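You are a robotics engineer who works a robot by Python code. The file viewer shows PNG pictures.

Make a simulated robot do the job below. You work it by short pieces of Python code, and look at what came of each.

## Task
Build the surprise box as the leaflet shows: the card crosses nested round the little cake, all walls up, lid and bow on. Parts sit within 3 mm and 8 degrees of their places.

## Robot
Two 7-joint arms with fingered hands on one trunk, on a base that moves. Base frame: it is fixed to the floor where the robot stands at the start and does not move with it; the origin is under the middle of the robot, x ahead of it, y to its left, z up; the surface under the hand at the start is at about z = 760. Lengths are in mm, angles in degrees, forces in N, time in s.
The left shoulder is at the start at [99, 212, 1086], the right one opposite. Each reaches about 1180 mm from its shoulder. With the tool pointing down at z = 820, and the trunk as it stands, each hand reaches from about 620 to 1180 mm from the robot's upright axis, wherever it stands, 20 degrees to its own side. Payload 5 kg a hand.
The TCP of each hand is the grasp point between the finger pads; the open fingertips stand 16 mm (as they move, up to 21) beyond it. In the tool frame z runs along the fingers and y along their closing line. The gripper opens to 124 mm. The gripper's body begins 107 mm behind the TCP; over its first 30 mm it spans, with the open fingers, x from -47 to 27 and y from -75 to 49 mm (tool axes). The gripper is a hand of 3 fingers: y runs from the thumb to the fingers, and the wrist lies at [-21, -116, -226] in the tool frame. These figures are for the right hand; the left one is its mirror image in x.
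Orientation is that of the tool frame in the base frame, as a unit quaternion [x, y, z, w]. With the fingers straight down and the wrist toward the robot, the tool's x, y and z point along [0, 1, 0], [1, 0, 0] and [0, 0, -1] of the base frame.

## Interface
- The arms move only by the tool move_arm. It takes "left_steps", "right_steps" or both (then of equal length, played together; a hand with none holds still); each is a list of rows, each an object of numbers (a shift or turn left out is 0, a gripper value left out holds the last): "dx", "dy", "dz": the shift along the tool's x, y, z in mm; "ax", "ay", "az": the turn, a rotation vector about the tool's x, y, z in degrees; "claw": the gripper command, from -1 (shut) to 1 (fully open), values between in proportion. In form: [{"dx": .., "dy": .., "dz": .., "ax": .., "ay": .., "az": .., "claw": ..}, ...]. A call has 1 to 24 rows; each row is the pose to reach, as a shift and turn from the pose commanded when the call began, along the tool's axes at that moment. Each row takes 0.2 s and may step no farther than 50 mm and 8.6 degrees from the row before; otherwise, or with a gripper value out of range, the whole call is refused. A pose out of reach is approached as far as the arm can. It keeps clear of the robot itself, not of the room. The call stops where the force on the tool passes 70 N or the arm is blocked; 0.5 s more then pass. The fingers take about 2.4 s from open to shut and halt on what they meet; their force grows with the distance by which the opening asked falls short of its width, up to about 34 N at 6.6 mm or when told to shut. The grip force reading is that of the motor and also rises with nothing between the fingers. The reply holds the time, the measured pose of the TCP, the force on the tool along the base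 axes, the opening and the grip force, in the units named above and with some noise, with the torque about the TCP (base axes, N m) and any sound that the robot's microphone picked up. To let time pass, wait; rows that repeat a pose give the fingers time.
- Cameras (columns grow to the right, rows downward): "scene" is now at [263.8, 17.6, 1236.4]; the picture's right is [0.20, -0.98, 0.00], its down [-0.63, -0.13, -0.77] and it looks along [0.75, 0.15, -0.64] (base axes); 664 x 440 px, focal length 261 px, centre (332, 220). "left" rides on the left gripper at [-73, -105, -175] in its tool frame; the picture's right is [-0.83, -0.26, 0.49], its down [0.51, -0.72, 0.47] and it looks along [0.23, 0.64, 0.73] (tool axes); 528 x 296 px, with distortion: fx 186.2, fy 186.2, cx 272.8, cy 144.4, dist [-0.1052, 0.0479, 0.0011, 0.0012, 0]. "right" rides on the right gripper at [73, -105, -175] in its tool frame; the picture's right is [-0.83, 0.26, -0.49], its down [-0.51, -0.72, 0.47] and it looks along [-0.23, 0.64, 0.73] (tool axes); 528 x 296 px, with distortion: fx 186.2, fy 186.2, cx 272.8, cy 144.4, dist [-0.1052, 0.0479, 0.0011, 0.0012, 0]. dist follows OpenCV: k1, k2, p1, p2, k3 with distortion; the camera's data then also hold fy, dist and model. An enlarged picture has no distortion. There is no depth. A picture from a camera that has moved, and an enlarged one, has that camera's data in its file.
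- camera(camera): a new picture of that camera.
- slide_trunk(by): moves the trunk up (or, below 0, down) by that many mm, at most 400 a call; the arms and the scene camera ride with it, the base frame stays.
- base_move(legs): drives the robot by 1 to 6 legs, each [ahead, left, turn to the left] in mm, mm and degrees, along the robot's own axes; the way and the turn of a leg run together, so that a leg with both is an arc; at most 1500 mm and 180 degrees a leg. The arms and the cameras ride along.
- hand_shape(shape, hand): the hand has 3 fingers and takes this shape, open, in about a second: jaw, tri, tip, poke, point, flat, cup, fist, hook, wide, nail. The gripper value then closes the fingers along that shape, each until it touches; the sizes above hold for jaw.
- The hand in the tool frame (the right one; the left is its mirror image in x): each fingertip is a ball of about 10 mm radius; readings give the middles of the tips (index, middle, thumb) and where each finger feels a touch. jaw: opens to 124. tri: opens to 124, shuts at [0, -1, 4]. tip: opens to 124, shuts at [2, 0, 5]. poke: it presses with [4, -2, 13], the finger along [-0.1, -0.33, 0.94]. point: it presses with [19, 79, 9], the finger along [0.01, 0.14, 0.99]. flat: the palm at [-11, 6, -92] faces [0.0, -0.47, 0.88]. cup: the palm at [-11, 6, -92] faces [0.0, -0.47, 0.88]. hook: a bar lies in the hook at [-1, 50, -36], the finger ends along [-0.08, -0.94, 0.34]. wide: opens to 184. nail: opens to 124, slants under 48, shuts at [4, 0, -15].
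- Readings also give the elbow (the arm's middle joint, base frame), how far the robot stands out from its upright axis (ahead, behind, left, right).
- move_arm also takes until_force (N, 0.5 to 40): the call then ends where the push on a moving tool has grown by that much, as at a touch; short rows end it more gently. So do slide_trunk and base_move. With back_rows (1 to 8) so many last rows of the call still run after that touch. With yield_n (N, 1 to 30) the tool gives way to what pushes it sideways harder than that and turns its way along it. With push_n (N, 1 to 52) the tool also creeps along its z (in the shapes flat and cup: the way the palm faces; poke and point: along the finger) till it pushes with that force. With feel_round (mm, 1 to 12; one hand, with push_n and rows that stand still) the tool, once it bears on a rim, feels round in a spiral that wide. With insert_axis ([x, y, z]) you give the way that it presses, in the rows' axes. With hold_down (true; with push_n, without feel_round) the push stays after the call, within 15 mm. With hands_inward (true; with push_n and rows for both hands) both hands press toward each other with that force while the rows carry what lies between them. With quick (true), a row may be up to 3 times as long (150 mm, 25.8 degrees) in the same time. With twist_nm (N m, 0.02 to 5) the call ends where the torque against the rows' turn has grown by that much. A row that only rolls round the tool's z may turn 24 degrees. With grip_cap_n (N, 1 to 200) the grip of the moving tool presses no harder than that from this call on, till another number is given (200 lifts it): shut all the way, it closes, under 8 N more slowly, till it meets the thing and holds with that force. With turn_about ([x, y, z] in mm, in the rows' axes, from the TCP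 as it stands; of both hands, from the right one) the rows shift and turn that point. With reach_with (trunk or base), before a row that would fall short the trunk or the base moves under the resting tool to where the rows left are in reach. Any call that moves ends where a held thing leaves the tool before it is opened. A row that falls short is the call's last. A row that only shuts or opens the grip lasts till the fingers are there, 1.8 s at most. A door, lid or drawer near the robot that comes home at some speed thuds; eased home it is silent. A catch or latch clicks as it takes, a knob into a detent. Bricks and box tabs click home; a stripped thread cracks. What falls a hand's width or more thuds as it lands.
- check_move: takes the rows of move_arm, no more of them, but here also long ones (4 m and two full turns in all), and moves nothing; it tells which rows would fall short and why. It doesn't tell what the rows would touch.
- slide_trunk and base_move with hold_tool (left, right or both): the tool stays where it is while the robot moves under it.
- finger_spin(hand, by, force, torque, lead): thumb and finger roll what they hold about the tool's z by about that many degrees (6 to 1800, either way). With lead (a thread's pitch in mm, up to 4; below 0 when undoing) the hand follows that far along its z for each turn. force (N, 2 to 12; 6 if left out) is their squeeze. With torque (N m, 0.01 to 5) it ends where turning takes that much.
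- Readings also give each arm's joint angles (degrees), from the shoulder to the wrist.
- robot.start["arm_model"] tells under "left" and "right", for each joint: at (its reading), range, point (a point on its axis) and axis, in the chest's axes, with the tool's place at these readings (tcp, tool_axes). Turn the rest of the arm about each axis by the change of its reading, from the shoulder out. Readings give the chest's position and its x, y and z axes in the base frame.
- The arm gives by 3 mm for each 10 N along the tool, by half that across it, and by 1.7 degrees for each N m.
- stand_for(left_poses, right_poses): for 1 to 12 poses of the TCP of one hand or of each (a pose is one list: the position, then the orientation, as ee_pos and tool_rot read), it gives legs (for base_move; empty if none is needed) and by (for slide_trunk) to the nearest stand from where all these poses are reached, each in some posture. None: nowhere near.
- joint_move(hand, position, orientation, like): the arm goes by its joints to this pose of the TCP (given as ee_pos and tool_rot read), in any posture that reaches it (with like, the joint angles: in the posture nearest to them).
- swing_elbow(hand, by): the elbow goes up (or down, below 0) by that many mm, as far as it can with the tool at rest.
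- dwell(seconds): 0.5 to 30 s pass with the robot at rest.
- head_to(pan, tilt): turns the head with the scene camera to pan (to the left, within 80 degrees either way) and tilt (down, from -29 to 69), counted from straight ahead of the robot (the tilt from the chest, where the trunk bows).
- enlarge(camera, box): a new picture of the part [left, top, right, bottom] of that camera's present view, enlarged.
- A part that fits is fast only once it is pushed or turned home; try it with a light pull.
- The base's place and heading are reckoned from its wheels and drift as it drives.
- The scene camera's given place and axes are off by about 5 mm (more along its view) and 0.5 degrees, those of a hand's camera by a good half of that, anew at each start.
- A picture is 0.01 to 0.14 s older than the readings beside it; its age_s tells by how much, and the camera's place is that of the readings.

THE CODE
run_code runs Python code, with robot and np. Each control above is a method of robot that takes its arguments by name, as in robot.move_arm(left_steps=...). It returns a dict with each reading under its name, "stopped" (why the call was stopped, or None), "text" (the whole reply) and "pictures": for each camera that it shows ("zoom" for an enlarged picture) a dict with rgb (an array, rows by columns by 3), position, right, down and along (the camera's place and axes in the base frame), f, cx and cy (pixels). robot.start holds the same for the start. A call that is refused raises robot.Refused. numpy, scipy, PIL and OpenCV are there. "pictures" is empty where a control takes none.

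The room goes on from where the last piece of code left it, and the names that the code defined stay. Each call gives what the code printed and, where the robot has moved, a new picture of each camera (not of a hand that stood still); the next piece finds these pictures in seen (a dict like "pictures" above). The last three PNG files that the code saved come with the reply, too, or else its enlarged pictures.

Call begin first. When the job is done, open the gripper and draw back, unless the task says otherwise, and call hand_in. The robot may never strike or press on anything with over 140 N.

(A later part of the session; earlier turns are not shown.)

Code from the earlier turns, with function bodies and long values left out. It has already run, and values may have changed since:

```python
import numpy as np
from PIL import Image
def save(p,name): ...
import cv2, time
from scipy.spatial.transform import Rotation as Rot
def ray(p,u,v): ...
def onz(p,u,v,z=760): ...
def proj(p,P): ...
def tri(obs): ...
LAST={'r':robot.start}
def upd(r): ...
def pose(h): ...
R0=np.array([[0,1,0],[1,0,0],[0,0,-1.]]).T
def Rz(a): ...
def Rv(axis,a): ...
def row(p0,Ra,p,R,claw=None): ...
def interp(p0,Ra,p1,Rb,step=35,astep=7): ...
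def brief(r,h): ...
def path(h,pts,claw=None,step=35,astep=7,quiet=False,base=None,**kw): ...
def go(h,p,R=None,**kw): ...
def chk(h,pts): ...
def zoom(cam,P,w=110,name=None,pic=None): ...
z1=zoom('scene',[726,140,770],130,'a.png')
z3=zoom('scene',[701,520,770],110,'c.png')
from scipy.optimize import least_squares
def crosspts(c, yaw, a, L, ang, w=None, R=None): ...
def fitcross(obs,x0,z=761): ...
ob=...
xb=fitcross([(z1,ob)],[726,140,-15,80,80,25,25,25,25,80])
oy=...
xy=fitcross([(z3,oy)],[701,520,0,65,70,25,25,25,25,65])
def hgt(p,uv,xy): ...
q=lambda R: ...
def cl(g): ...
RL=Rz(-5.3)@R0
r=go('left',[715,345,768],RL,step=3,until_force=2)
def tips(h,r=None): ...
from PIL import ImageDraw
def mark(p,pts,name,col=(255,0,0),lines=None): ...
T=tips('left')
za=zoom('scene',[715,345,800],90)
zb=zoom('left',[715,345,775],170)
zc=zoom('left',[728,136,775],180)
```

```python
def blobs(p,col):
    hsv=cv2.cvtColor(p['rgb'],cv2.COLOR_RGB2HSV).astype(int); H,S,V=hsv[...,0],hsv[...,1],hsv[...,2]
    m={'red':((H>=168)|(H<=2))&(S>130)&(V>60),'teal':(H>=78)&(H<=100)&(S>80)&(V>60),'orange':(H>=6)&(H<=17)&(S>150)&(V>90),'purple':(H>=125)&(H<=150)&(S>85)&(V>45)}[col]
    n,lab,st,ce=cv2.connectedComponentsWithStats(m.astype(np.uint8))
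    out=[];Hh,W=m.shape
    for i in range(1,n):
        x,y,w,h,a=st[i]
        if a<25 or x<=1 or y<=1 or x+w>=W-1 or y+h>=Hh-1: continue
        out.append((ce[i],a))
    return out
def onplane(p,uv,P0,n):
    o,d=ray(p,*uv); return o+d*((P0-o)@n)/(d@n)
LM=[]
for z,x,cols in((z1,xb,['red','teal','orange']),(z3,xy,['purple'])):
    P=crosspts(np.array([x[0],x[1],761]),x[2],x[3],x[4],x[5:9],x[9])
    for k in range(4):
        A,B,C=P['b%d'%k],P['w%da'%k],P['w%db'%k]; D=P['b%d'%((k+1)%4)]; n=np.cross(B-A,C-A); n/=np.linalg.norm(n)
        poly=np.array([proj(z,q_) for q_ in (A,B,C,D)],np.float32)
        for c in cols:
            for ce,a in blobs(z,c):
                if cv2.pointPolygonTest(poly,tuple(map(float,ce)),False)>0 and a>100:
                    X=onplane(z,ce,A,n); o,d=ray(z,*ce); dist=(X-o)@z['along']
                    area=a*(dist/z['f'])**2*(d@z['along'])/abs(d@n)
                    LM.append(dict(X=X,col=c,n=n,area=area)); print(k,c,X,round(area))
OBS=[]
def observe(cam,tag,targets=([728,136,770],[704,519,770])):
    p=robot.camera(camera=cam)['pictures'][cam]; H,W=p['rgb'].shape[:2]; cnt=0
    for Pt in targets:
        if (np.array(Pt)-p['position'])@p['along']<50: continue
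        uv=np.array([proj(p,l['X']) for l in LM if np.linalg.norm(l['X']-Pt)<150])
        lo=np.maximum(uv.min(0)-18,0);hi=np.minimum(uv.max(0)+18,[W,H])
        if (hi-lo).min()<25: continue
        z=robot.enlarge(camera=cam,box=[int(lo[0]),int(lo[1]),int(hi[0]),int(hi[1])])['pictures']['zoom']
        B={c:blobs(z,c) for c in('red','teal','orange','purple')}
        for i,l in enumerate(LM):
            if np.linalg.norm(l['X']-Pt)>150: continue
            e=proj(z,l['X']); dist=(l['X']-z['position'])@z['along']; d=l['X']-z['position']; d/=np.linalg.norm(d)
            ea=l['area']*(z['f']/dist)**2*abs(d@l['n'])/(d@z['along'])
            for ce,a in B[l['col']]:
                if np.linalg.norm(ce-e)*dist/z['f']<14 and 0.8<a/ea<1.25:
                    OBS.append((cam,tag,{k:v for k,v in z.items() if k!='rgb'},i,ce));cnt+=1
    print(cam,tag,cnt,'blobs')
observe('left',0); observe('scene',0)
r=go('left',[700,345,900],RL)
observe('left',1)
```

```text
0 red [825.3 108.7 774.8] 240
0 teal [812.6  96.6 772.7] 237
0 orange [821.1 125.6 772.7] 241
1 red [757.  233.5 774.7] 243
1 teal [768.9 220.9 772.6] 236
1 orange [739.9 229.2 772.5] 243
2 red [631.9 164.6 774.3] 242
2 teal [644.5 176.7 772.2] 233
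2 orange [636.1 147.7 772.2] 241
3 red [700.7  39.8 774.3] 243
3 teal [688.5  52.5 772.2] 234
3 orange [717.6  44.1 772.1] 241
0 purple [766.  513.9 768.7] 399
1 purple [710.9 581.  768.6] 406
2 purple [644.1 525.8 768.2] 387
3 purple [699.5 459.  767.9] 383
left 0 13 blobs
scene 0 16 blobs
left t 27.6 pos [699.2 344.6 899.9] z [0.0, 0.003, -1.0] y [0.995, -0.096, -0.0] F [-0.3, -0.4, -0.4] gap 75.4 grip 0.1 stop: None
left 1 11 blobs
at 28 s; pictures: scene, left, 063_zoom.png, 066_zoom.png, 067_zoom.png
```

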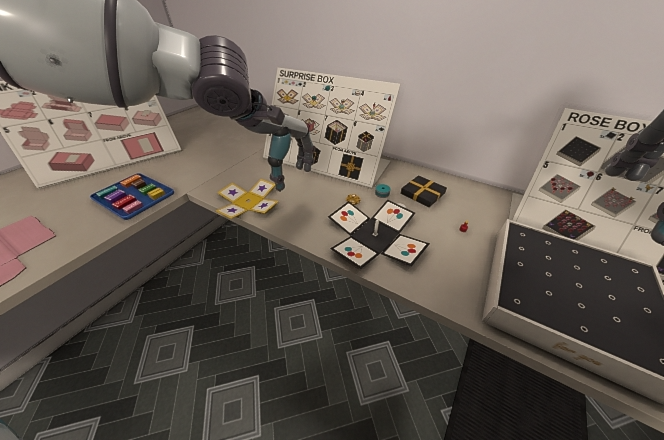

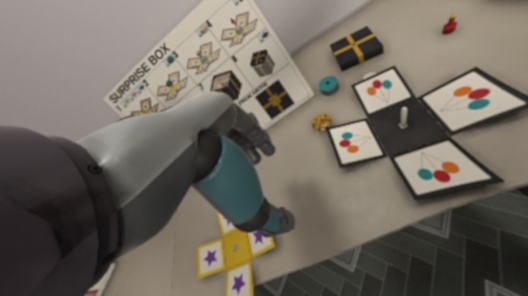

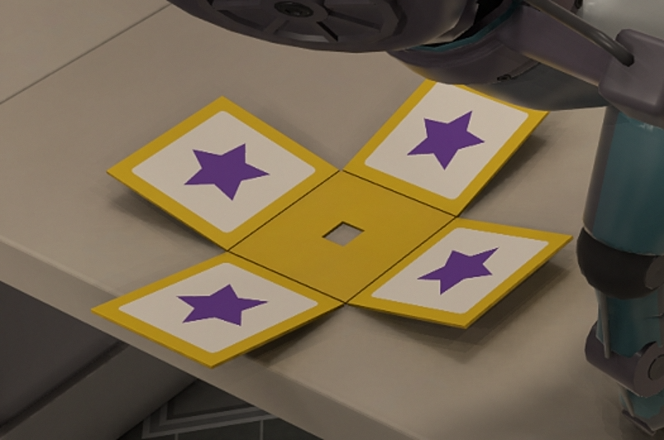

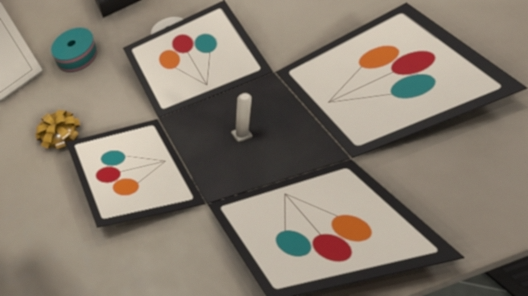

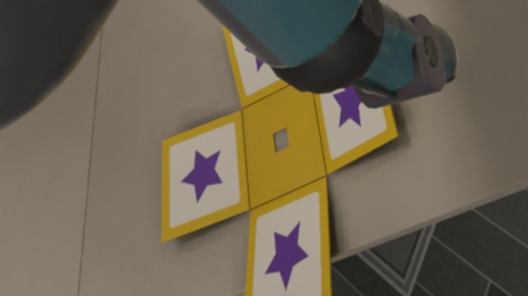

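```python
def nopic(): Image.new('RGB',(8,8)).save('x.png')
views=[([700,280,880],Rz(-20)@R0),([740,250,880],Rz(25)@R0),([720,160,900],Rz(50)@R0),([680,250,900],Rv([0,1,0],20)@Rz(0)@R0),([680,330,900],Rv([1,0,0],-25)@Rz(-10)@R0),([620,330,860],Rz(-25)@R0),([690,620,870],Rz(-5)@R0)]
for i,(p,R) in enumerate(views):
    pc,Rc=pose('left'); c=robot.check_move(left_steps=[row(pc,Rc,p,R)])['text']
    if 'every row is in reach' not in c: print(i,c); continue
    if i==6: go('left',[650,450,900],R,quiet=True)
    r=go('left',p,R,quiet=True); upd(robot.dwell(seconds=0.5)); print(r['left_elbow'],r['stopped'])
    observe('left',10+i)
nopic()
```

```text
[290.2, 603.2, 1285.1] None
left 10 12 blobs
[380.2, 529.6, 1308.0] None
left 11 10 blobs
[459.5, 470.9, 1272.1] None
left 12 9 blobs
[358.0, 596.3, 1215.4] None
left 13 9 blobs
[182.5, 683.2, 1111.3] None
left 14 6 blobs
[188.1, 680.2, 1110.9] None
left 15 11 blobs
[134.0, 689.6, 1087.1] None
left 16 7 blobs
at 43 s; pictures: scene, left, x.png
```

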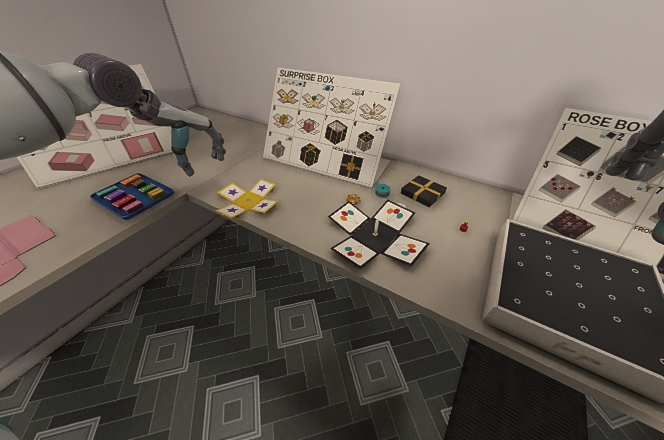

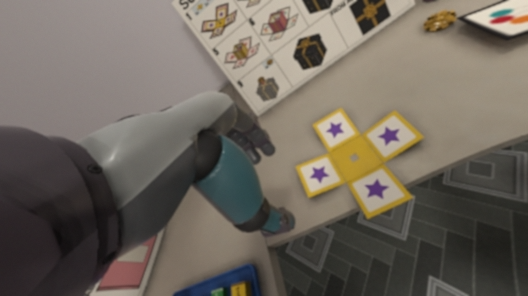

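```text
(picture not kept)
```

```python
for i,(pn,tl) in enumerate([(0,35),(40,55),(20,25),(-10,60)]):
    upd(robot.head_to(pan=pn,tilt=tl)); observe('scene',1+i)
upd(robot.head_to(pan=15,tilt=42))
views=[([680,-60,980],R0),([700,0,880],Rz(15)@R0),([740,20,880],Rz(-25)@R0),([720,110,900],Rz(-50)@R0),([680,20,900],Rv([0,1,0],20)@R0),([700,-20,900],Rv([1,0,0],25)@Rz(10)@R0),([680,20,860],Rz(-16)@R0),([680,-60,960],Rz(0)@R0)]
for i,(p,R) in enumerate(views):
    pc,Rc=pose('right'); c=robot.check_move(right_steps=[row(pc,Rc,p,R)])['text']
    if 'every row is in reach' not in c: print(i,c); continue
    r=go('right',p,R,quiet=True); upd(robot.dwell(seconds=0.5)); print(r['right_elbow'],r['stopped'])
    observe('right',20+i)
def corr(p,x):
    M=np.array([p['right'],p['down'],p['along']]).T
    M=Rot.from_matrix(M).as_matrix()
    M2=M@Rot.from_rotvec(np.radians(x[3:6])).as_matrix()
    q_=dict(p); q_['position']=np.array(p['position'])+M@x[:3]; q_['right'],q_['down'],q_['along']=M2.T
    return q_
cams=['scene','left','right']
def ba():
    def f(x):
        C={c:x[6*i:6*i+6] for i,c in enumerate(cams)}; X=x[18:].reshape(-1,3); res=[]; cache={}
        for cam,tag,p,i,ce in OBS:
            key=(cam,tag,p['cx'],p['cy'])
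            if key not in cache: cache[key]=corr(p,C[cam])
            q_=cache[key]; d=(X[i]-q_['position'])@q_['along']
            res.append((proj(q_,X[i])-ce)*d/p['f'])
        pr=np.concatenate([C[c]/np.array([5,5,5,.5,.5,.5])*0.5 for c in cams])
        return np.concatenate([np.concatenate(res),pr])
    x0=np.concatenate([np.zeros(18)]+[l['X'] for l in LM])
    s=least_squares(f,x0,loss='soft_l1',f_scale=0.7); return s
s=ba(); CAL={c:s.x[6*i:6*i+6] for i,c in enumerate(cams)}
print({c:np.round(v,2).tolist() for c,v in CAL.items()})
res=s.fun[:-18].reshape(-1,2)
import collections
D=collections.defaultdict(list)
for o,e in zip(OBS,res): D[o[:2]].append(e)
for k,v in D.items(): print(k,len(v),np.round(np.mean(v,0),2).tolist(),np.round(np.sqrt(np.mean(np.square(v))),2))
XL=s.x[18:].reshape(-1,3); print(XL-np.array([l['X'] for l in LM])); nopic()
```

```text
scene 1 16 blobs
scene 2 16 blobs
scene 3 16 blobs
scene 4 16 blobs
[489.0, -485.1, 1040.4] None
right 20 12 blobs
[496.9, -469.2, 989.4] None
right 21 12 blobs
[545.8, -377.8, 1024.2] None
right 22 9 blobs
[574.0, -255.2, 1130.7] None
right 23 10 blobs
[524.5, -429.8, 1133.7] None
right 24 12 blobs
[422.3, -564.0, 1060.9] None
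right 25 16 blobs
[535.5, -414.1, 1095.1] None
right 26 12 blobs
[471.8, -510.8, 1141.6] None
right 27 12 blobs
{'scene': [-0.45, -0.78, 3.35, -0.15, 0.25, 0.04], 'left': [1.14, 1.96, -6.05, 0.07, -0.0, 0.27], 'right': [2.19, 0.18, 12.99, 0.17, -0.44, -0.06]}
('left', 0) 13 [-0.28, 0.09] 0.47
('scene', 0) 16 [0.01, -0.01] 0.14
('left', 1) 11 [0.71, 0.05] 0.54
('left', 10) 12 [-0.08, 0.69] 0.51
('left', 11) 10 [0.05, 0.34] 0.36
('left', 12) 9 [0.0, -0.15] 0.16
('left', 13) 9 [-0.84, -0.5] 0.81
('left', 14) 6 [-0.35, 0.22] 0.46
('left', 15) 11 [0.87, -0.95] 0.94
('left', 16) 7 [-0.8, -0.15] 0.63
('scene', 1) 16 [-0.01, 0.01] 0.14
('scene', 2) 16 [0.1, -0.03] 0.15
('scene', 3) 16 [0.06, 0.08] 0.13
('scene', 4) 16 [-0.15, -0.04] 0.17
('right', 20) 12 [0.66, -0.34] 0.54
('right', 21) 12 [-0.32, -0.22] 0.41
('right', 22) 9 [1.21, 0.44] 0.93
('right', 23) 10 [-0.27, -0.09] 0.24
('right', 24) 12 [0.79, 0.63] 0.72
('right', 25) 16 [-0.53, 0.03] 0.45
('right', 26) 12 [-1.04, -0.46] 0.82
('right', 27) 12 [0.09, 0.18] 0.16
[[-0.8 -2.6 -0.9]
 [-0.7 -2.5 -1. ]
 [-0.9 -2.7 -1. ]
 [-0.7 -3.5 -0.5]
 [-0.5 -3.3 -0.6]
 [-0.4 -3.4 -0.5]
 [ 0.6 -2.4 -0.9]
 [ 0.6 -2.5 -0.9]
 [ 0.6 -2.4 -0.9]
 [ 0.  -1.8 -1. ]
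 [ 0.3 -1.9 -1.1]
 [-0.2 -2.  -0.7]
 [-0.5 -6.4 -0.7]
 [ 0.1 -6.6 -0.7]
 [ 0.6 -5.7 -0.6]
 [-0.6 -6.3  0.1]]
at 67 s; pictures: scene, right, x.png
```

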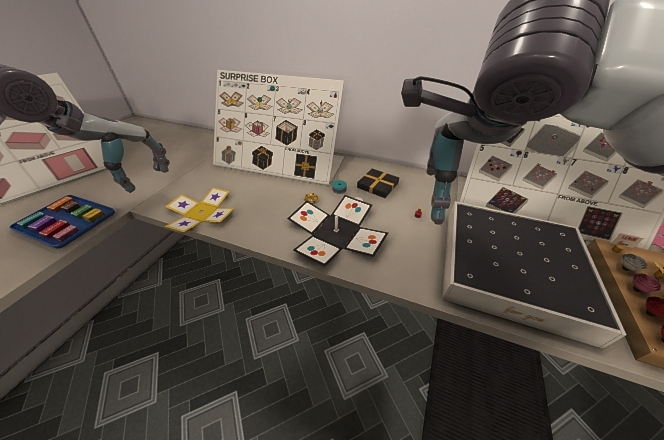

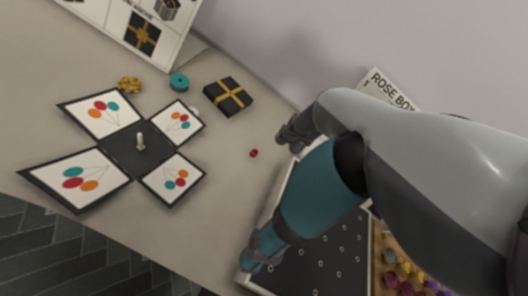

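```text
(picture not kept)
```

```python
def corr(p,x):
    M=np.array([p['right'],p['down'],p['along']]).T
    M=Rot.from_matrix(M).as_matrix()
    M2=M@Rot.from_rotvec(np.radians(x[3:6])).as_matrix()
    q_=dict(p); q_['position']=np.array(p['position'])+M@x[:3]; q_['right'],q_['down'],q_['along']=M2.T
    if len(x)>6:
        q_['f']=p['f']*(1+x[6]/100)
        if 'fy' in p: q_['fy']=p['fy']*(1+x[6]/100)
    if len(x)>7:
        q_['cx']=p['cx']+x[7]/100*p['f']; q_['cy']=p['cy']+x[8]/100*p['f']
    return q_
def ba(N):
    def f(x):
        C={c:x[N*i:N*i+N] for i,c in enumerate(cams)}; X=x[3*N:].reshape(-1,3); res=[]; cache={}
        for cam,tag,p,i,ce in OBS:
            key=(cam,tag,p['cx'],p['cy'])
            if key not in cache: cache[key]=corr(p,C[cam])
            q_=cache[key]; d=(X[i]-q_['position'])@q_['along']
            res.append((proj(q_,X[i])-ce)*d/p['f'])
        pr=np.concatenate([C[c]/np.array([5,5,5,.5,.5,.5,2,1,1][:N])*0.5 for c in cams])
        return np.concatenate([np.concatenate(res),pr])
    x0=np.concatenate([np.zeros(3*N)]+[l['X'] for l in LM])
    s=least_squares(f,x0,loss='soft_l1',f_scale=0.7)
    CAL={c:s.x[N*i:N*i+N] for i,c in enumerate(cams)}
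    print(N,'cost',s.cost,{c:np.round(v,2).tolist() for c,v in CAL.items()})
    res=s.fun[:-3*N].reshape(-1,2); D=collections.defaultdict(list)
    for o,e in zip(OBS,res): D[o[:2]].append(e)
    print([(k[1],float(np.round(np.sqrt(np.mean(np.square(v))),2))) for k,v in D.items()])
    XL=s.x[3*N:].reshape(-1,3); dd=XL-np.array([l['X'] for l in LM]); print(dd[:12].mean(0),dd[12:].mean(0))
    return CAL,XL
C6,X6=ba(6);C7,X7=ba(7);C9,X9=ba(9)
```

```text
6 cost 49.678717257429554 {'scene': [-0.45, -0.78, 3.35, -0.15, 0.25, 0.04], 'left': [1.14, 1.96, -6.05, 0.07, -0.0, 0.27], 'right': [2.19, 0.18, 12.99, 0.17, -0.44, -0.06]}
[(0, 0.47), (0, 0.14), (1, 0.54), (10, 0.51), (11, 0.36), (12, 0.16), (13, 0.81), (14, 0.46), (15, 0.94), (16, 0.63), (1, 0.14), (2, 0.15), (3, 0.13), (4, 0.17), (20, 0.54), (21, 0.41), (22, 0.93), (23, 0.24), (24, 0.72), (25, 0.45), (26, 0.82), (27, 0.16)]
[-0.2 -2.6 -0.8] [-0.1 -6.2 -0.5]
7 cost 45.356777927485815 {'scene': [-0.3, -0.53, 2.66, -0.12, 0.23, 0.04, 0.09], 'left': [1.15, 2.09, -4.13, 0.11, -0.03, 0.28, -0.86], 'right': [2.33, 0.23, 13.41, 0.18, -0.46, -0.05, -0.2]}
[(0, 0.19), (0, 0.12), (1, 0.44), (10, 0.55), (11, 0.35), (12, 0.21), (13, 0.69), (14, 0.39), (15, 0.74), (16, 0.58), (1, 0.13), (2, 0.14), (3, 0.11), (4, 0.16), (20, 0.58), (21, 0.43), (22, 0.85), (23, 0.24), (24, 0.71), (25, 0.48), (26, 0.89), (27, 0.19)]
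[-0.2 -2.5 -0.7] [-0.4 -6.3 -0. ]
9 cost 44.073394783390384 {'scene': [-0.68, -0.88, 2.72, -0.1, 0.24, 0.05, 0.08, -0.07, -0.09], 'left': [1.3, 2.26, -3.74, -0.01, 0.02, 0.27, -0.94, 0.14, 0.32], 'right': [0.5, 0.36, 15.41, 0.08, -0.51, -0.07, -0.75, -0.68, 0.26]}
[(0, 0.15), (0, 0.11), (1, 0.43), (10, 0.58), (11, 0.32), (12, 0.18), (13, 0.64), (14, 0.42), (15, 0.73), (16, 0.55), (1, 0.12), (2, 0.12), (3, 0.11), (4, 0.15), (20, 0.55), (21, 0.41), (22, 0.92), (23, 0.25), (24, 0.67), (25, 0.49), (26, 0.85), (27, 0.16)]
[-0.1 -2.6 -0.7] [-0.3 -6.4  0.1]
at 67 s; pictures: none, as the robot has not moved
```

```python
CAL=C7
def cam(c): return corr(robot.camera(camera=c)['pictures'][c],CAL[c])
def zoom(c,P,w=110,name=None):
    p=cam(c); u,v=proj(p,P); H,W=p['rgb'].shape[:2]; h=w*H/W
    l=min(max(u-w/2,0),W-w); t=min(max(v-h/2,0),H-h)
    z=corr(robot.enlarge(camera=c,box=[int(round(l)),int(round(t)),int(round(l+w)),int(round(t+h))])['pictures']['zoom'],CAL[c])
    if name: save(z,name)
    return z
def circ(p,pts,name,rad=10.5,extra=[]):
    im=Image.fromarray(p['rgb']); d=ImageDraw.Draw(im)
    for P in pts:
        v=P-p['position']; v/=np.linalg.norm(v); a=np.cross(v,[0.3,0.5,1]); a/=np.linalg.norm(a); b=np.cross(v,a)
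        for t in np.linspace(0,2*np.pi,24):
            u,w=proj(p,P+rad*(a*np.cos(t)+b*np.sin(t))); d.ellipse([u-.7,w-.7,u+.7,w+.7],fill=(255,0,0))
    for P in extra:
        u,v=proj(p,P); d.line([u-4,v,u+4,v],fill=(0,255,0)); d.line([u,v-4,u,v+4],fill=(0,255,0))
    im.save(name)
xb=fitcross([(corr(z1,CAL['scene']),ob)],xb,761.5); xy=fitcross([(corr(z3,CAL['scene']),oy)],xy,761.5)
upd(robot.dwell(seconds=0.5))
T=tips('right'); circ(zoom('scene',T.mean(0),110),T,'a.png'); circ(zoom('right',T.mean(0),300),T,'b.png')
T=tips('left'); circ(zoom('scene',T.mean(0),110),T,'c.png')
```

```text
fit [727.3 133.5 -16.4  88.7  80.2  13.8  13.3  13.5  13.6  87.3] rms 0.39
fit [704.  512.5  -5.6  60.8  62.3  13.9  13.2  13.4  13.5  60.1] rms 0.68
at 67 s; pictures: scene, a.png, b.png, c.png
```

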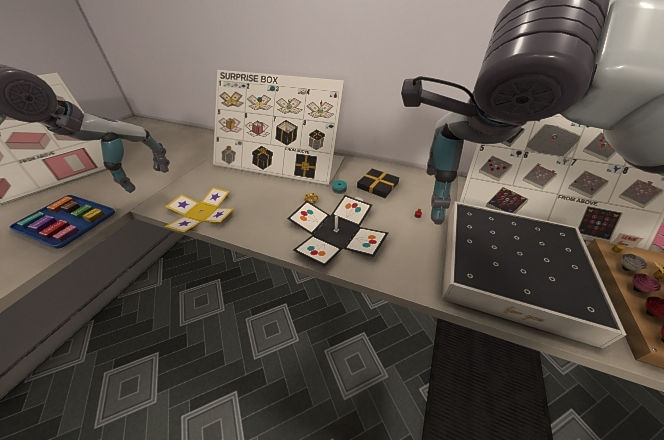

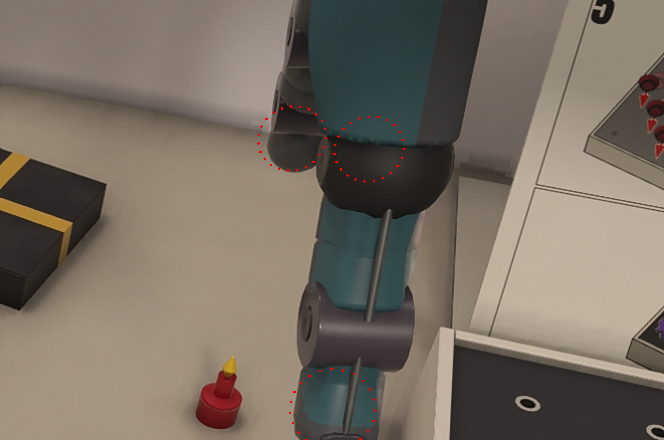

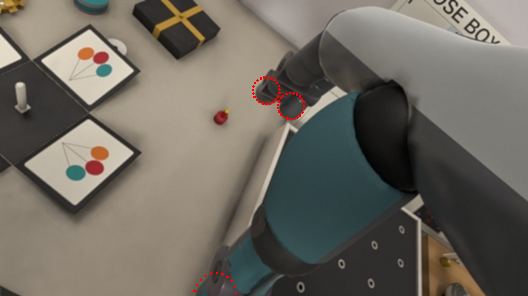

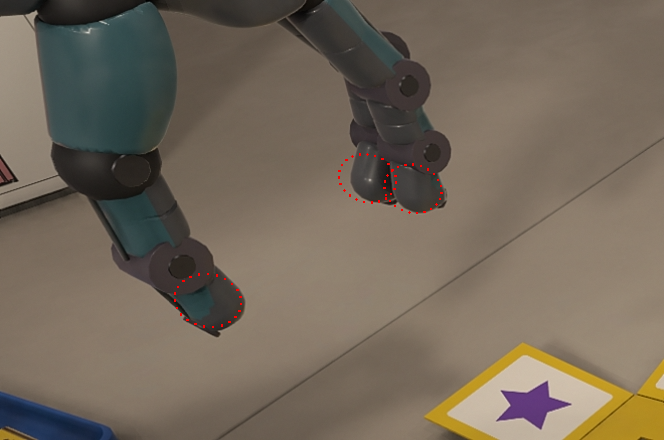

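```python
cy=np.array([xy[0],xy[1],761.]); yy=xy[2]
u=Rz(yy)@np.array([0,1,0.]); RL=Rz(yy)@R0
P=cy+u*70.5
r=path('left',[([P[0],P[1],830],RL)],claw=cl(82))
r=go('left',[P[0],P[1],790],RL,step=15)
r=go('left',[P[0],P[1],777],RL,step=4,until_force=3)
print(tips('left'))
zoom('scene',cy+u*40,100,'a.png'); zoom('left',cy+u*40,220,'b.png');
```

```text
left t 67.9 pos [712.4 581.1 831.1] z [-0.003, 0.0, -1.0] y [0.996, -0.095, -0.003] F [0.1, -0.6, 0.4] gap 81.9 grip 0.1 stop: None
left t 69.0 pos [707.9 582.6 789.9] z [0.004, -0.002, -1.0] y [0.996, -0.095, 0.004] F [-0.5, 0.2, -0.5] gap 81.9 grip 0.1 stop: None
left t 70.1 pos [712.6 581.7 777.6] z [0.003, 0.003, -1.0] y [0.995, -0.105, 0.003] F [-0.4, 0.2, -0.6] gap 81.9 grip 0.0 stop: None
[[761.1 568.1 773. ]
 [765.9 592.  772.9]
 [661.4 587.5 773.1]]
at 70 s; pictures: scene, left, a.png, b.png
```

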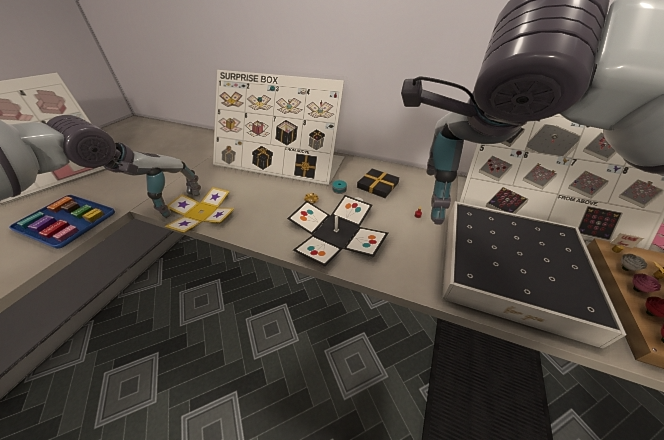

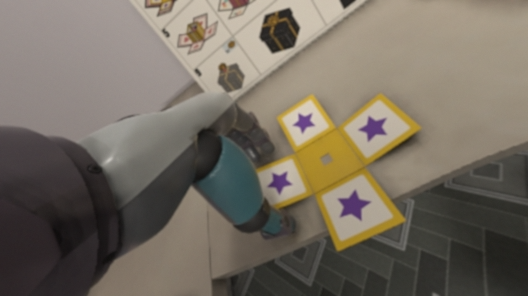

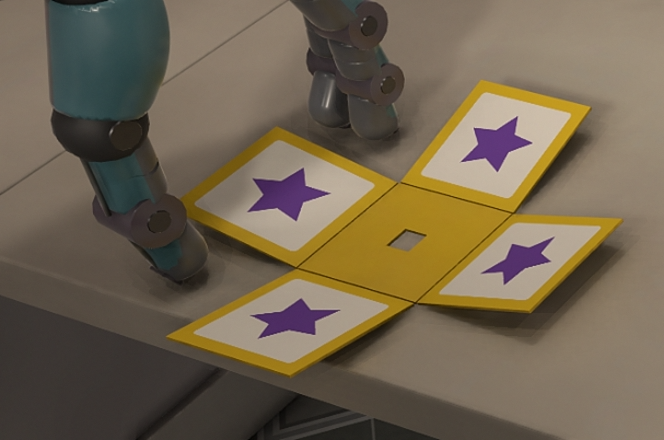

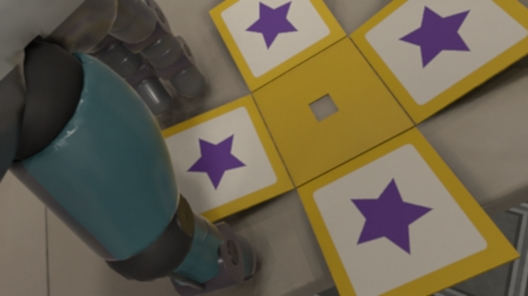

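```python
for i in range(3):
    r=upd(robot.dwell(seconds=0.5)); print(r['left_ee_pos'],r['left_tool_rot'])
def fine(h,p,R=None,n=3,tol=0.5,claw=None,quiet=False,**kw):
    p=np.array(p,float)
    if R is None: R=pose(h)[1]
    for i in range(n):
        pc,Rc=pose(h)
        if i>0 and np.linalg.norm(pc-p)<tol and np.degrees(Rot.from_matrix(Rc.T@R).magnitude())<0.35: break
        L=interp(pc,Rc,p,R,20,5); L+=[L[-1]]*2
        r=upd(robot.move_arm(**{h+'_steps':[row(pc,Rc,a,b,claw) for a,b in L]},**kw))
        if r['stopped']: break
    if not quiet: brief(r,h)
    return r
r=fine('left',[P[0],P[1],776.6],RL)
r=upd(robot.dwell(seconds=0.5)); print(r['left_ee_pos'],P)
```

```text
[712.3, 581.7, 777.6] [0.743, 0.669, 0.002, 0.0]
[712.3, 581.7, 777.6] [0.743, 0.669, 0.002, 0.0]
[712.3, 581.7, 777.6] [0.743, 0.669, 0.002, 0.0]
left t 73.9 pos [709.8 580.7 776. ] z [-0.004, 0.002, -1.0] y [0.995, -0.096, -0.004] F [-0.9, -0.6, -0.3] gap 82.0 grip 0.1 stop: None
[709.8, 580.7, 776.0] [710.8 582.6 761. ]
at 74 s; pictures: scene, left
```

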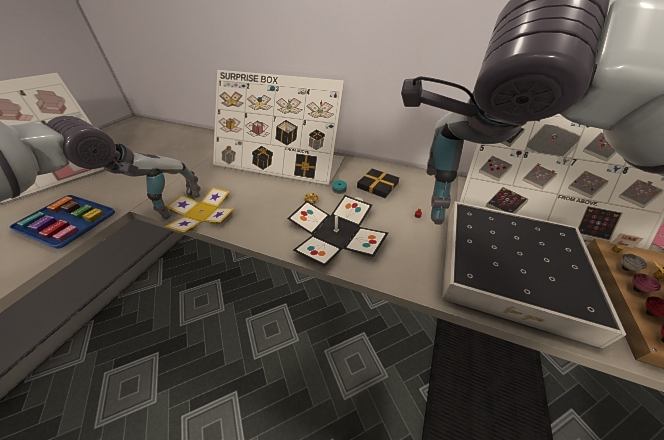

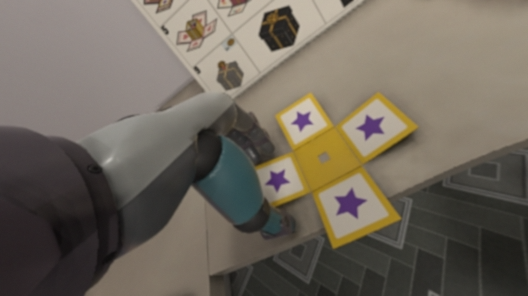

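```python
def grip(h,g,cap=None,n=1,**kw):
    if cap is not None: kw['grip_cap_n']=cap
    r=upd(robot.move_arm(**{h+'_steps':[dict(claw=max(-1,min(1,cl(g))))]*n},**kw)); brief(r,h); return r
def rel(h,d,n=None,step=10,claw=None,hold=0,quiet=False,rv=None,**kw):
    p,R=pose(h); d=np.array(d,float); n=n or int(max(1,np.ceil(np.linalg.norm(d)/step)))
    rv=np.zeros(3) if rv is None else np.array(rv,float)
    n=max(n,int(np.ceil(np.linalg.norm(rv)/6)))
    L=[row(p,R,p+d*i/n,Rot.from_rotvec(np.radians(rv)*i/n).as_matrix()@R,claw) for i in range(1,n+1)]; L+=[L[-1]]*hold
    r=upd(robot.move_arm(**{h+'_steps':L},**kw))
    if not quiet: brief(r,h)
    return r
r=grip('left',0,cap=5,n=3); print(r['left_fingertips'])
r=rel('left',[0,0,25],step=5,hold=2); print(r['left_fingertips'])
zs=zoom('scene',cy+u*20+[0,0,20],110,'a.png'); zl=zoom('left',cy+[0,0,20],240,'b.png');
```

```text
left t 76.5 pos [709.9 580.7 776.2] z [-0.004, 0.002, -1.0] y [0.995, -0.096, -0.004] F [0.5, 0.0, 0.0] gap 53.7 grip 4.9 stop: None
   > left_touch: [[-8.6, 29.8, 10.0], [15.2, 28.1, 5.6], [0.0, -31.2, 6.6]]
[[-7.6, 34.7, 5.7], [15.3, 36.0, 5.5], [0.2, -40.1, 2.8]]
left t 77.3 pos [709.6 580.6 778.7] z [-0.004, 0.002, -1.0] y [0.995, -0.096, -0.004] F [-0.3, 0.1, 1.1] gap 36.7 grip 0.1 stop: stopped in row 3 (left hand): the held thing left the tool; the commanded pose is now the measured one
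[[-7.9, 27.1, 4.9], [14.8, 27.8, 5.3], [0.6, -31.0, 4.5]]
at 78 s; pictures: scene, left, a.png, b.png
```

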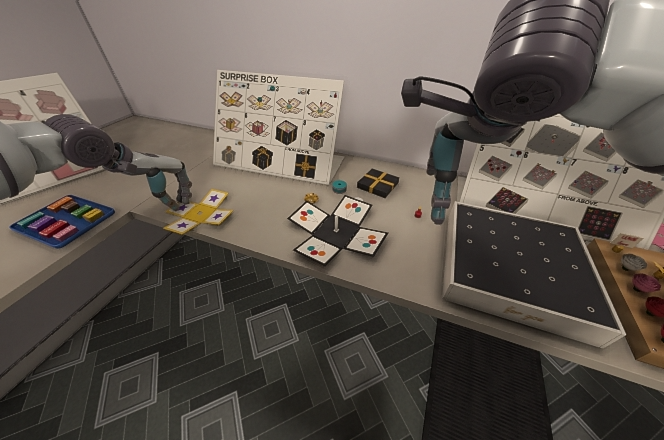

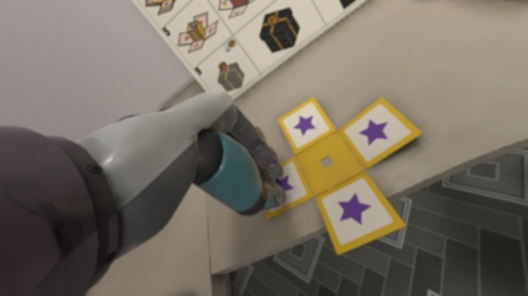

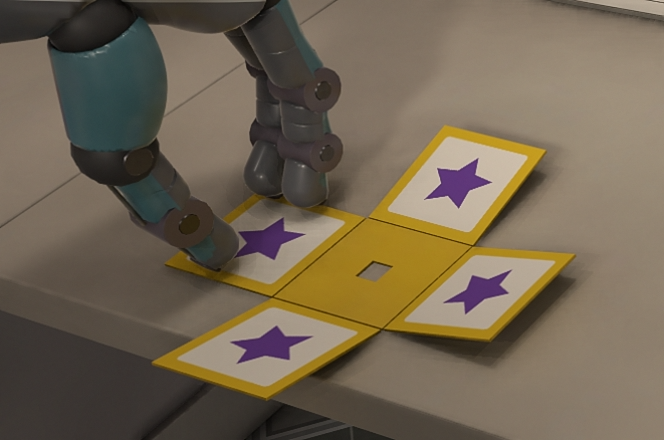

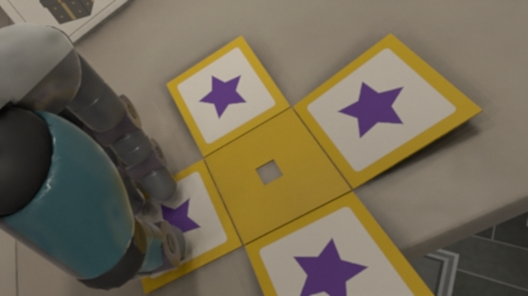

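```python
r=rel('left',[0,0,50],step=10,hold=1)
r=grip('left',82)
zs=zoom('scene',cy,110,'a.png'); zl=zoom('left',cy,200,'b.png');
```

```text
left t 79.7 pos [709.8 581.  829.6] z [-0.003, 0.0, -1.0] y [0.995, -0.096, -0.003] F [0.3, -0.3, 1.0] gap 0.0 grip 5.0 stop: None
left t 80.9 pos [710.1 580.8 828.9] z [-0.004, 0.002, -1.0] y [0.995, -0.096, -0.004] F [0.1, 0.3, -0.7] gap 80.2 grip 0.1 stop: None
at 81 s; pictures: scene, left, a.png, b.png
```

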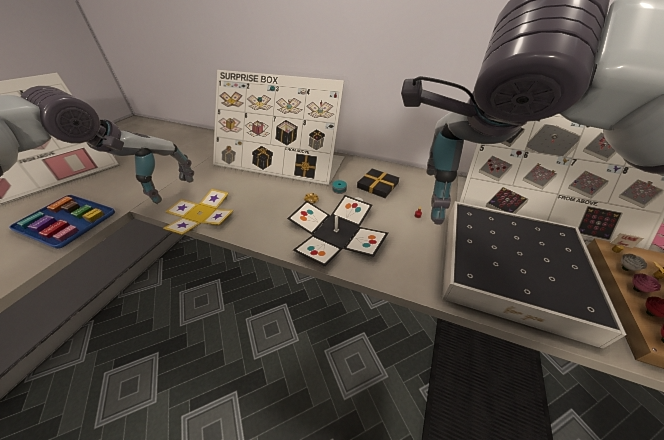

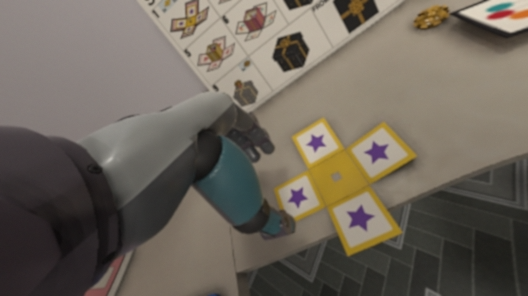

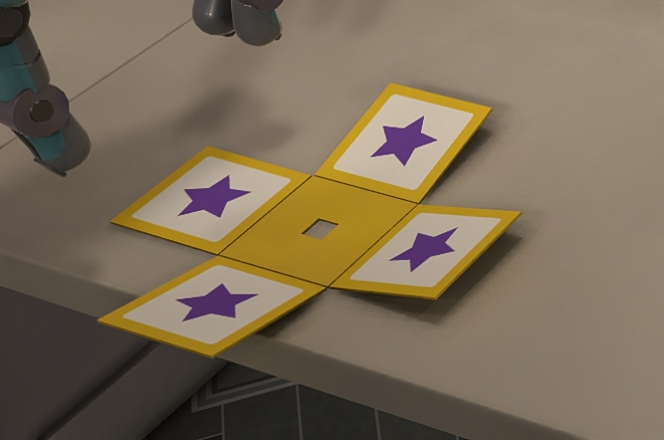

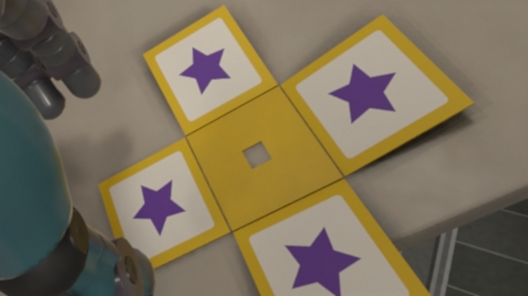

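```python
o1=dict(b1=(314,175),b0=(419,203),b3=(328,287),b2=(219,255),w0b=(391,83),w0a=(492,106),w3b=(522,211),w3a=(436,299),w2b=(213,358),w2a=(98,321),w1b=(111,222),w1a=(209,147))
o2=dict(b1=(186,135),b0=(279,83),b3=(345,177),b2=(232,233),w0b=(144,52),w0a=(224,5),w3b=(382,15),w3a=(474,102),w1a=(98,183))
xy2=fitcross([(zs,o1)],xy,761.5); xy2=fitcross([(zl,o2)],xy,761.5); xy2=fitcross([(zs,o1),(zl,o2)],xy,761.5)
```

```text
fit [698.  512.6  -5.4  60.7  62.3  12.4   0.3  12.6  12.   60.2] rms 0.53
fit [   699.1    514.4     -5.7     60.9     61.2     13.       2.4 -13150.      12.4     58.6] rms 0.61
fit [699.3 514.1  -5.4  60.9  61.9  11.3  -0.4  11.3  10.5  60. ] rms 1.22
at 81 s; pictures: none, as the robot has not moved
```

```python
r=rel('left',[0,0,40],step=20)
for sh in ('nail','tip'):
    r=upd(robot.hand_shape(shape=sh,hand='left')); print(sh,r['left_fingertips'],r['left_finger_gap'])
    for g in (70,40,20):
        r=grip('left',g,cap=200,n=2); print(r['left_fingertips'])
        if g==40 or (g==70 and sh=='tip'): zoom('scene',pose('left')[0]+[0,0,20],110,'%s%d.png'%(sh,g))
r=grip('left',76)
```

```text
left t 81.8 pos [709.8 580.9 872.1] z [-0.004, 0.002, -1.0] y [0.995, -0.096, -0.004] F [-0.4, -0.4, -0.4] gap 80.2 grip 0.0 stop: None
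nail [[0.5, 69.5, 2.7], [13.3, -3.8, -53.5], [0.1, -71.8, 2.3]] 115.4
left t 84.5 pos [709.8 581.  871.8] z [-0.004, 0.002, -1.0] y [0.995, -0.096, -0.004] F [0.5, -1.3, 0.2] gap 70.8 grip 0.1 stop: None
[[-0.5, 43.7, 2.7], [12.8, -4.2, -56.9], [-0.2, -46.3, 3.4]]
left t 85.9 pos [709.8 580.9 871.8] z [-0.004, 0.002, -1.0] y [0.995, -0.096, -0.004] F [0.5, 1.0, -0.9] gap 40.9 grip 0.0 stop: None
[[-4.2, 30.0, -15.0], [12.8, -4.2, -56.9], [-3.2, -30.9, -16.1]]
left t 87.4 pos [709.8 580.9 871.8] z [-0.004, 0.002, -1.0] y [0.995, -0.096, -0.004] F [0.0, 0.1, -0.1] gap 19.9 grip 0.1 stop: None
[[-5.0, 19.5, -14.1], [13.1, -3.3, -56.0], [-3.8, -21.8, -16.7]]
tip [[-1.2, 70.1, 3.4], [13.1, -3.3, -56.0], [-0.9, -71.4, 2.5]] 113.7
left t 90.0 pos [709.8 580.9 871.8] z [-0.004, 0.002, -1.0] y [0.995, -0.096, -0.004] F [-0.3, 0.2, 0.4] gap 70.1 grip 0.1 stop: None
[[0.7, 45.3, 4.5], [13.1, -5.1, -56.8], [0.4, -45.5, 4.8]]
left t 91.9 pos [709.8 580.9 871.8] z [-0.004, 0.002, -1.0] y [0.995, -0.096, -0.004] F [-1.3, 0.0, 0.1] gap 38.2 grip 0.1 stop: None
[[-0.6, 30.0, 4.5], [12.7, -4.3, -56.5], [-0.3, -30.5, 3.7]]
left t 93.2 pos [709.8 580.9 871.8] z [-0.004, 0.002, -1.0] y [0.995, -0.096, -0.004] F [0.6, -0.1, -1.3] gap 20.2 grip 0.0 stop: None
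[[-2.0, 18.8, 4.8], [12.8, -4.3, -55.3], [-0.1, -20.7, 3.8]]
left t 94.6 pos [709.8 581.  871.7] z [-0.004, 0.002, -1.0] y [0.995, -0.096, -0.004] F [0.1, -0.3, 0.0] gap 74.1 grip 0.1 stop: None
at 95 s; pictures: scene, left, nail40.png, tip70.png, tip40.png
```

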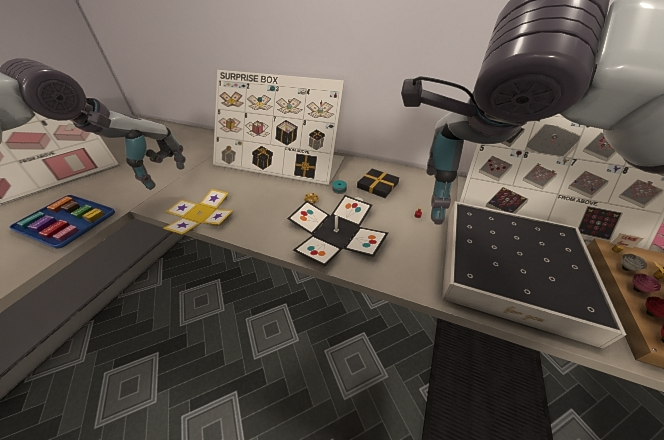

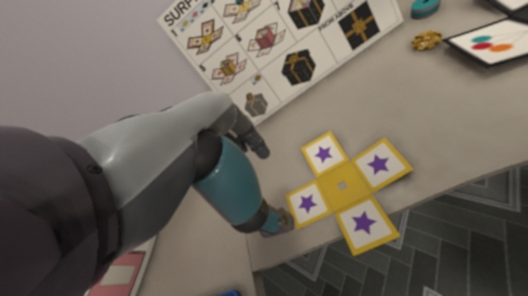

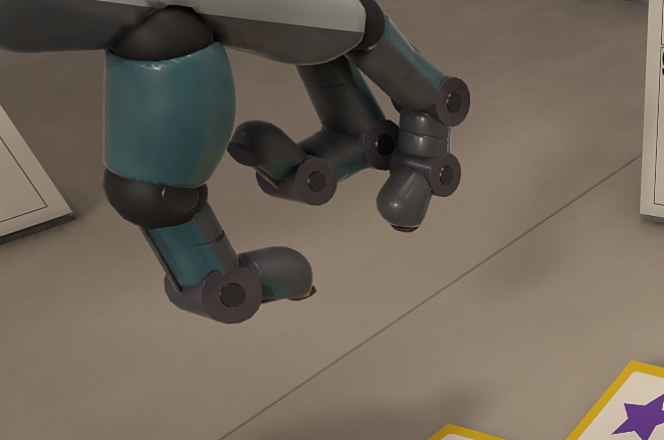

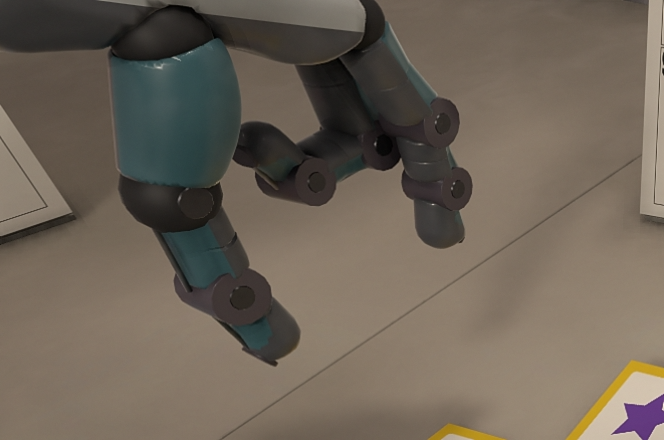

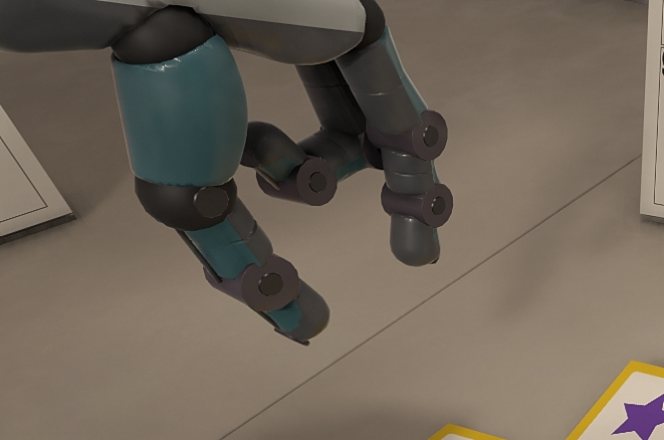

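```python
zs=zoom('scene',cy+[-50,0,0],110); zl=zoom('left',cy+[-50,0,0],220)
E=[np.array([x,y,760.5]) for x in (600,610,620,630,640) for y in (440,480,560,600)]
circ(zs,[],'a.png',extra=E); circ(zl,[],'b.png',extra=E)
```

```text
at 95 s; pictures: a.png, b.png
```

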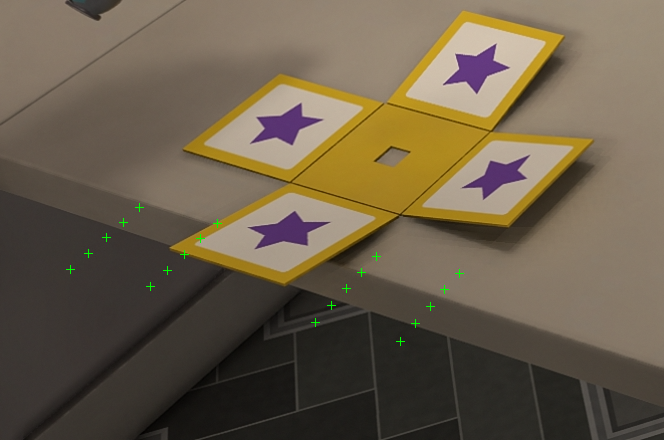

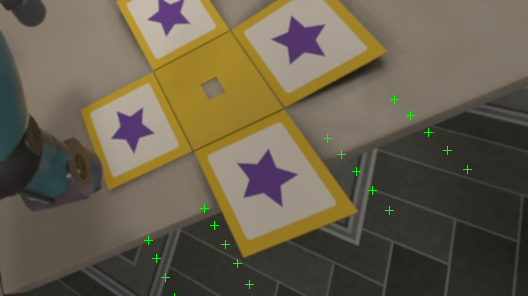

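```python
cy=np.array([698.8,513.5,761.]); yy=-5.5
v=Rz(yy)@np.array([1,0,0.]); RN=Rz(yy+90)@R0
P=cy-v*79.5
chk('left',[([P[0],P[1],860],RN),([P[0],P[1],774],RN)])
r=path('left',[([P[0],P[1],860],RN)],claw=cl(78)); print(r['left_elbow'],r['left_joint angles'])
```

```text
every row is in reach
left fingertips at the last pose, as now bent (base frame): [[624.0, 568.0, 767.0], [606.0, 519.0, 828.0], [615.0, 472.0, 768.0]]
left t 97.9 pos [619.5 521.2 857.3] z [0.002, -0.0, -1.0] y [0.096, 0.995, 0.0] F [-0.1, -0.3, 0.0] gap 76.4 grip 0.3 stop: None
[232.5, 666.9, 1146.9] [-21.2, 104.3, 52.6, 119.7, 63.6, -103.1, 124.4]
at 98 s; pictures: scene, left
```

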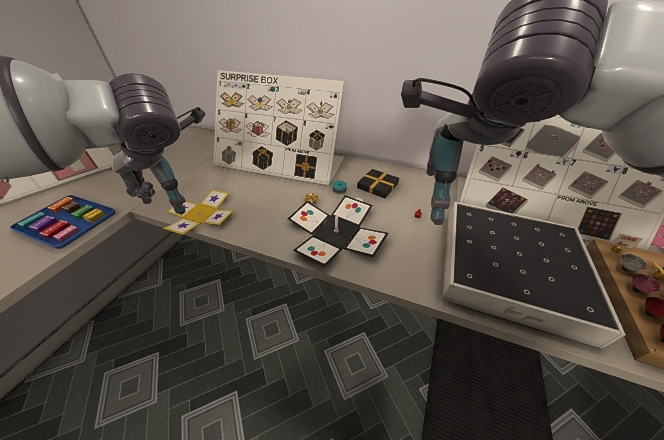

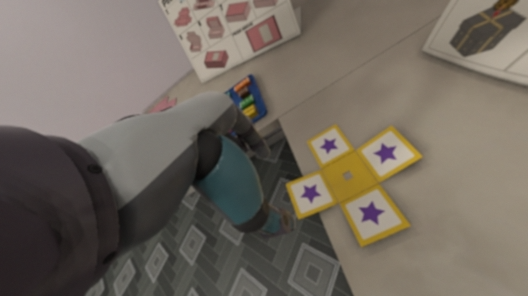

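```python
r=go('left',[P[0],P[1],795],RN,step=20)
r=go('left',[P[0],P[1],774],RN,step=4,until_force=3)
print(tips('left'),P)
T=tips('left')[[0,2]]
zs=zoom('scene',P+[20,0,10],110); zl=zoom('left',P+[20,0,10],220); circ(zs,T,'a.png'); circ(zl,T,'b.png')
```

```text
left t 99.2 pos [620.2 521.4 795.7] z [0.0, 0.002, -1.0] y [0.096, 0.995, 0.002] F [0.5, -0.3, 0.5] gap 76.4 grip 0.0 stop: None
left t 100.9 pos [619.2 521.2 773.3] z [0.002, -0.006, -1.0] y [0.096, 0.995, -0.006] F [-0.6, 0.0, 0.5] gap 76.4 grip 0.1 stop: None
[[624.1 568.8 767.3]
 [606.  518.5 828.6]
 [614.6 472.3 769.4]] [619.7 521.1 761. ]
at 101 s; pictures: scene, left, a.png, b.png
```

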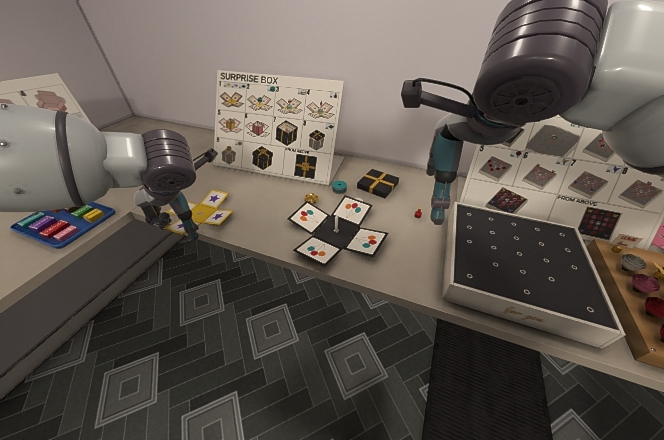

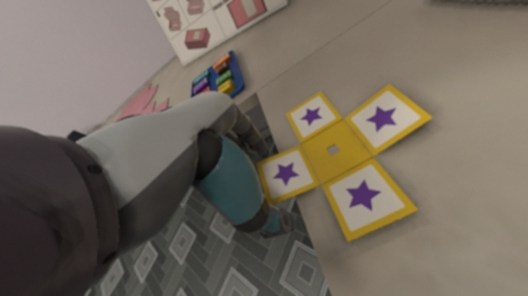

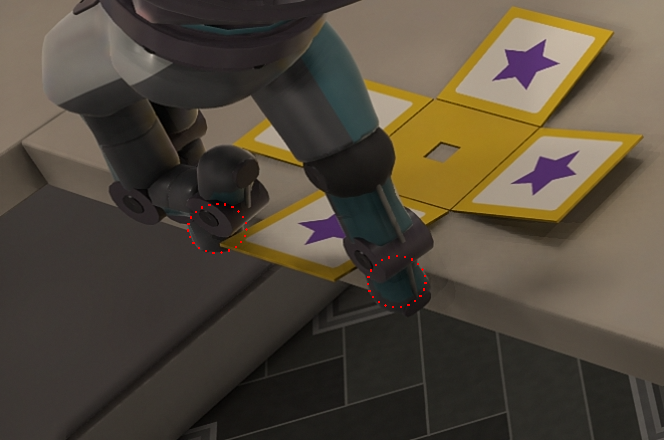

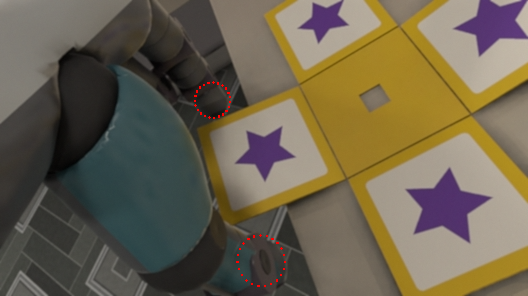

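```python
r=grip('left',50,cap=2,n=4); print(r['left_fingertips'])
zs=zoom('scene',P+[40,0,10],110,'a.png')
r=rel('left',[0,0,12],step=3,hold=2); print(r['left_fingertips'])
zs=zoom('scene',P+[50,0,10],110,'b.png'); zl=zoom('left',P+[60,0,10],260,'c.png')
```

```text
left t 102.4 pos [619.4 521.2 773.6] z [0.004, -0.006, -1.0] y [0.096, 0.995, -0.006] F [-0.1, -0.3, 0.2] gap 55.9 grip 1.7 stop: None
   > left_touch: [[-1.2, 30.3, 0.5], -, [-1.4, -29.9, 1.9]]
[[0.3, 36.4, 5.0], [12.5, -4.4, -61.7], [0.3, -39.1, 4.0]]
left t 103.7 pos [619.  520.7 785.7] z [0.004, -0.006, -1.0] y [0.096, 0.995, -0.006] F [0.0, -0.8, 0.1] gap 55.4 grip 1.5 stop: None
   > left_touch: [[-2.0, 30.1, 1.2], -, [-1.3, -30.3, 2.2]]
[[0.3, 36.4, 5.0], [12.5, -4.4, -61.7], [0.3, -39.1, 4.0]]
at 104 s; pictures: scene, left, a.png, b.png, c.png
```

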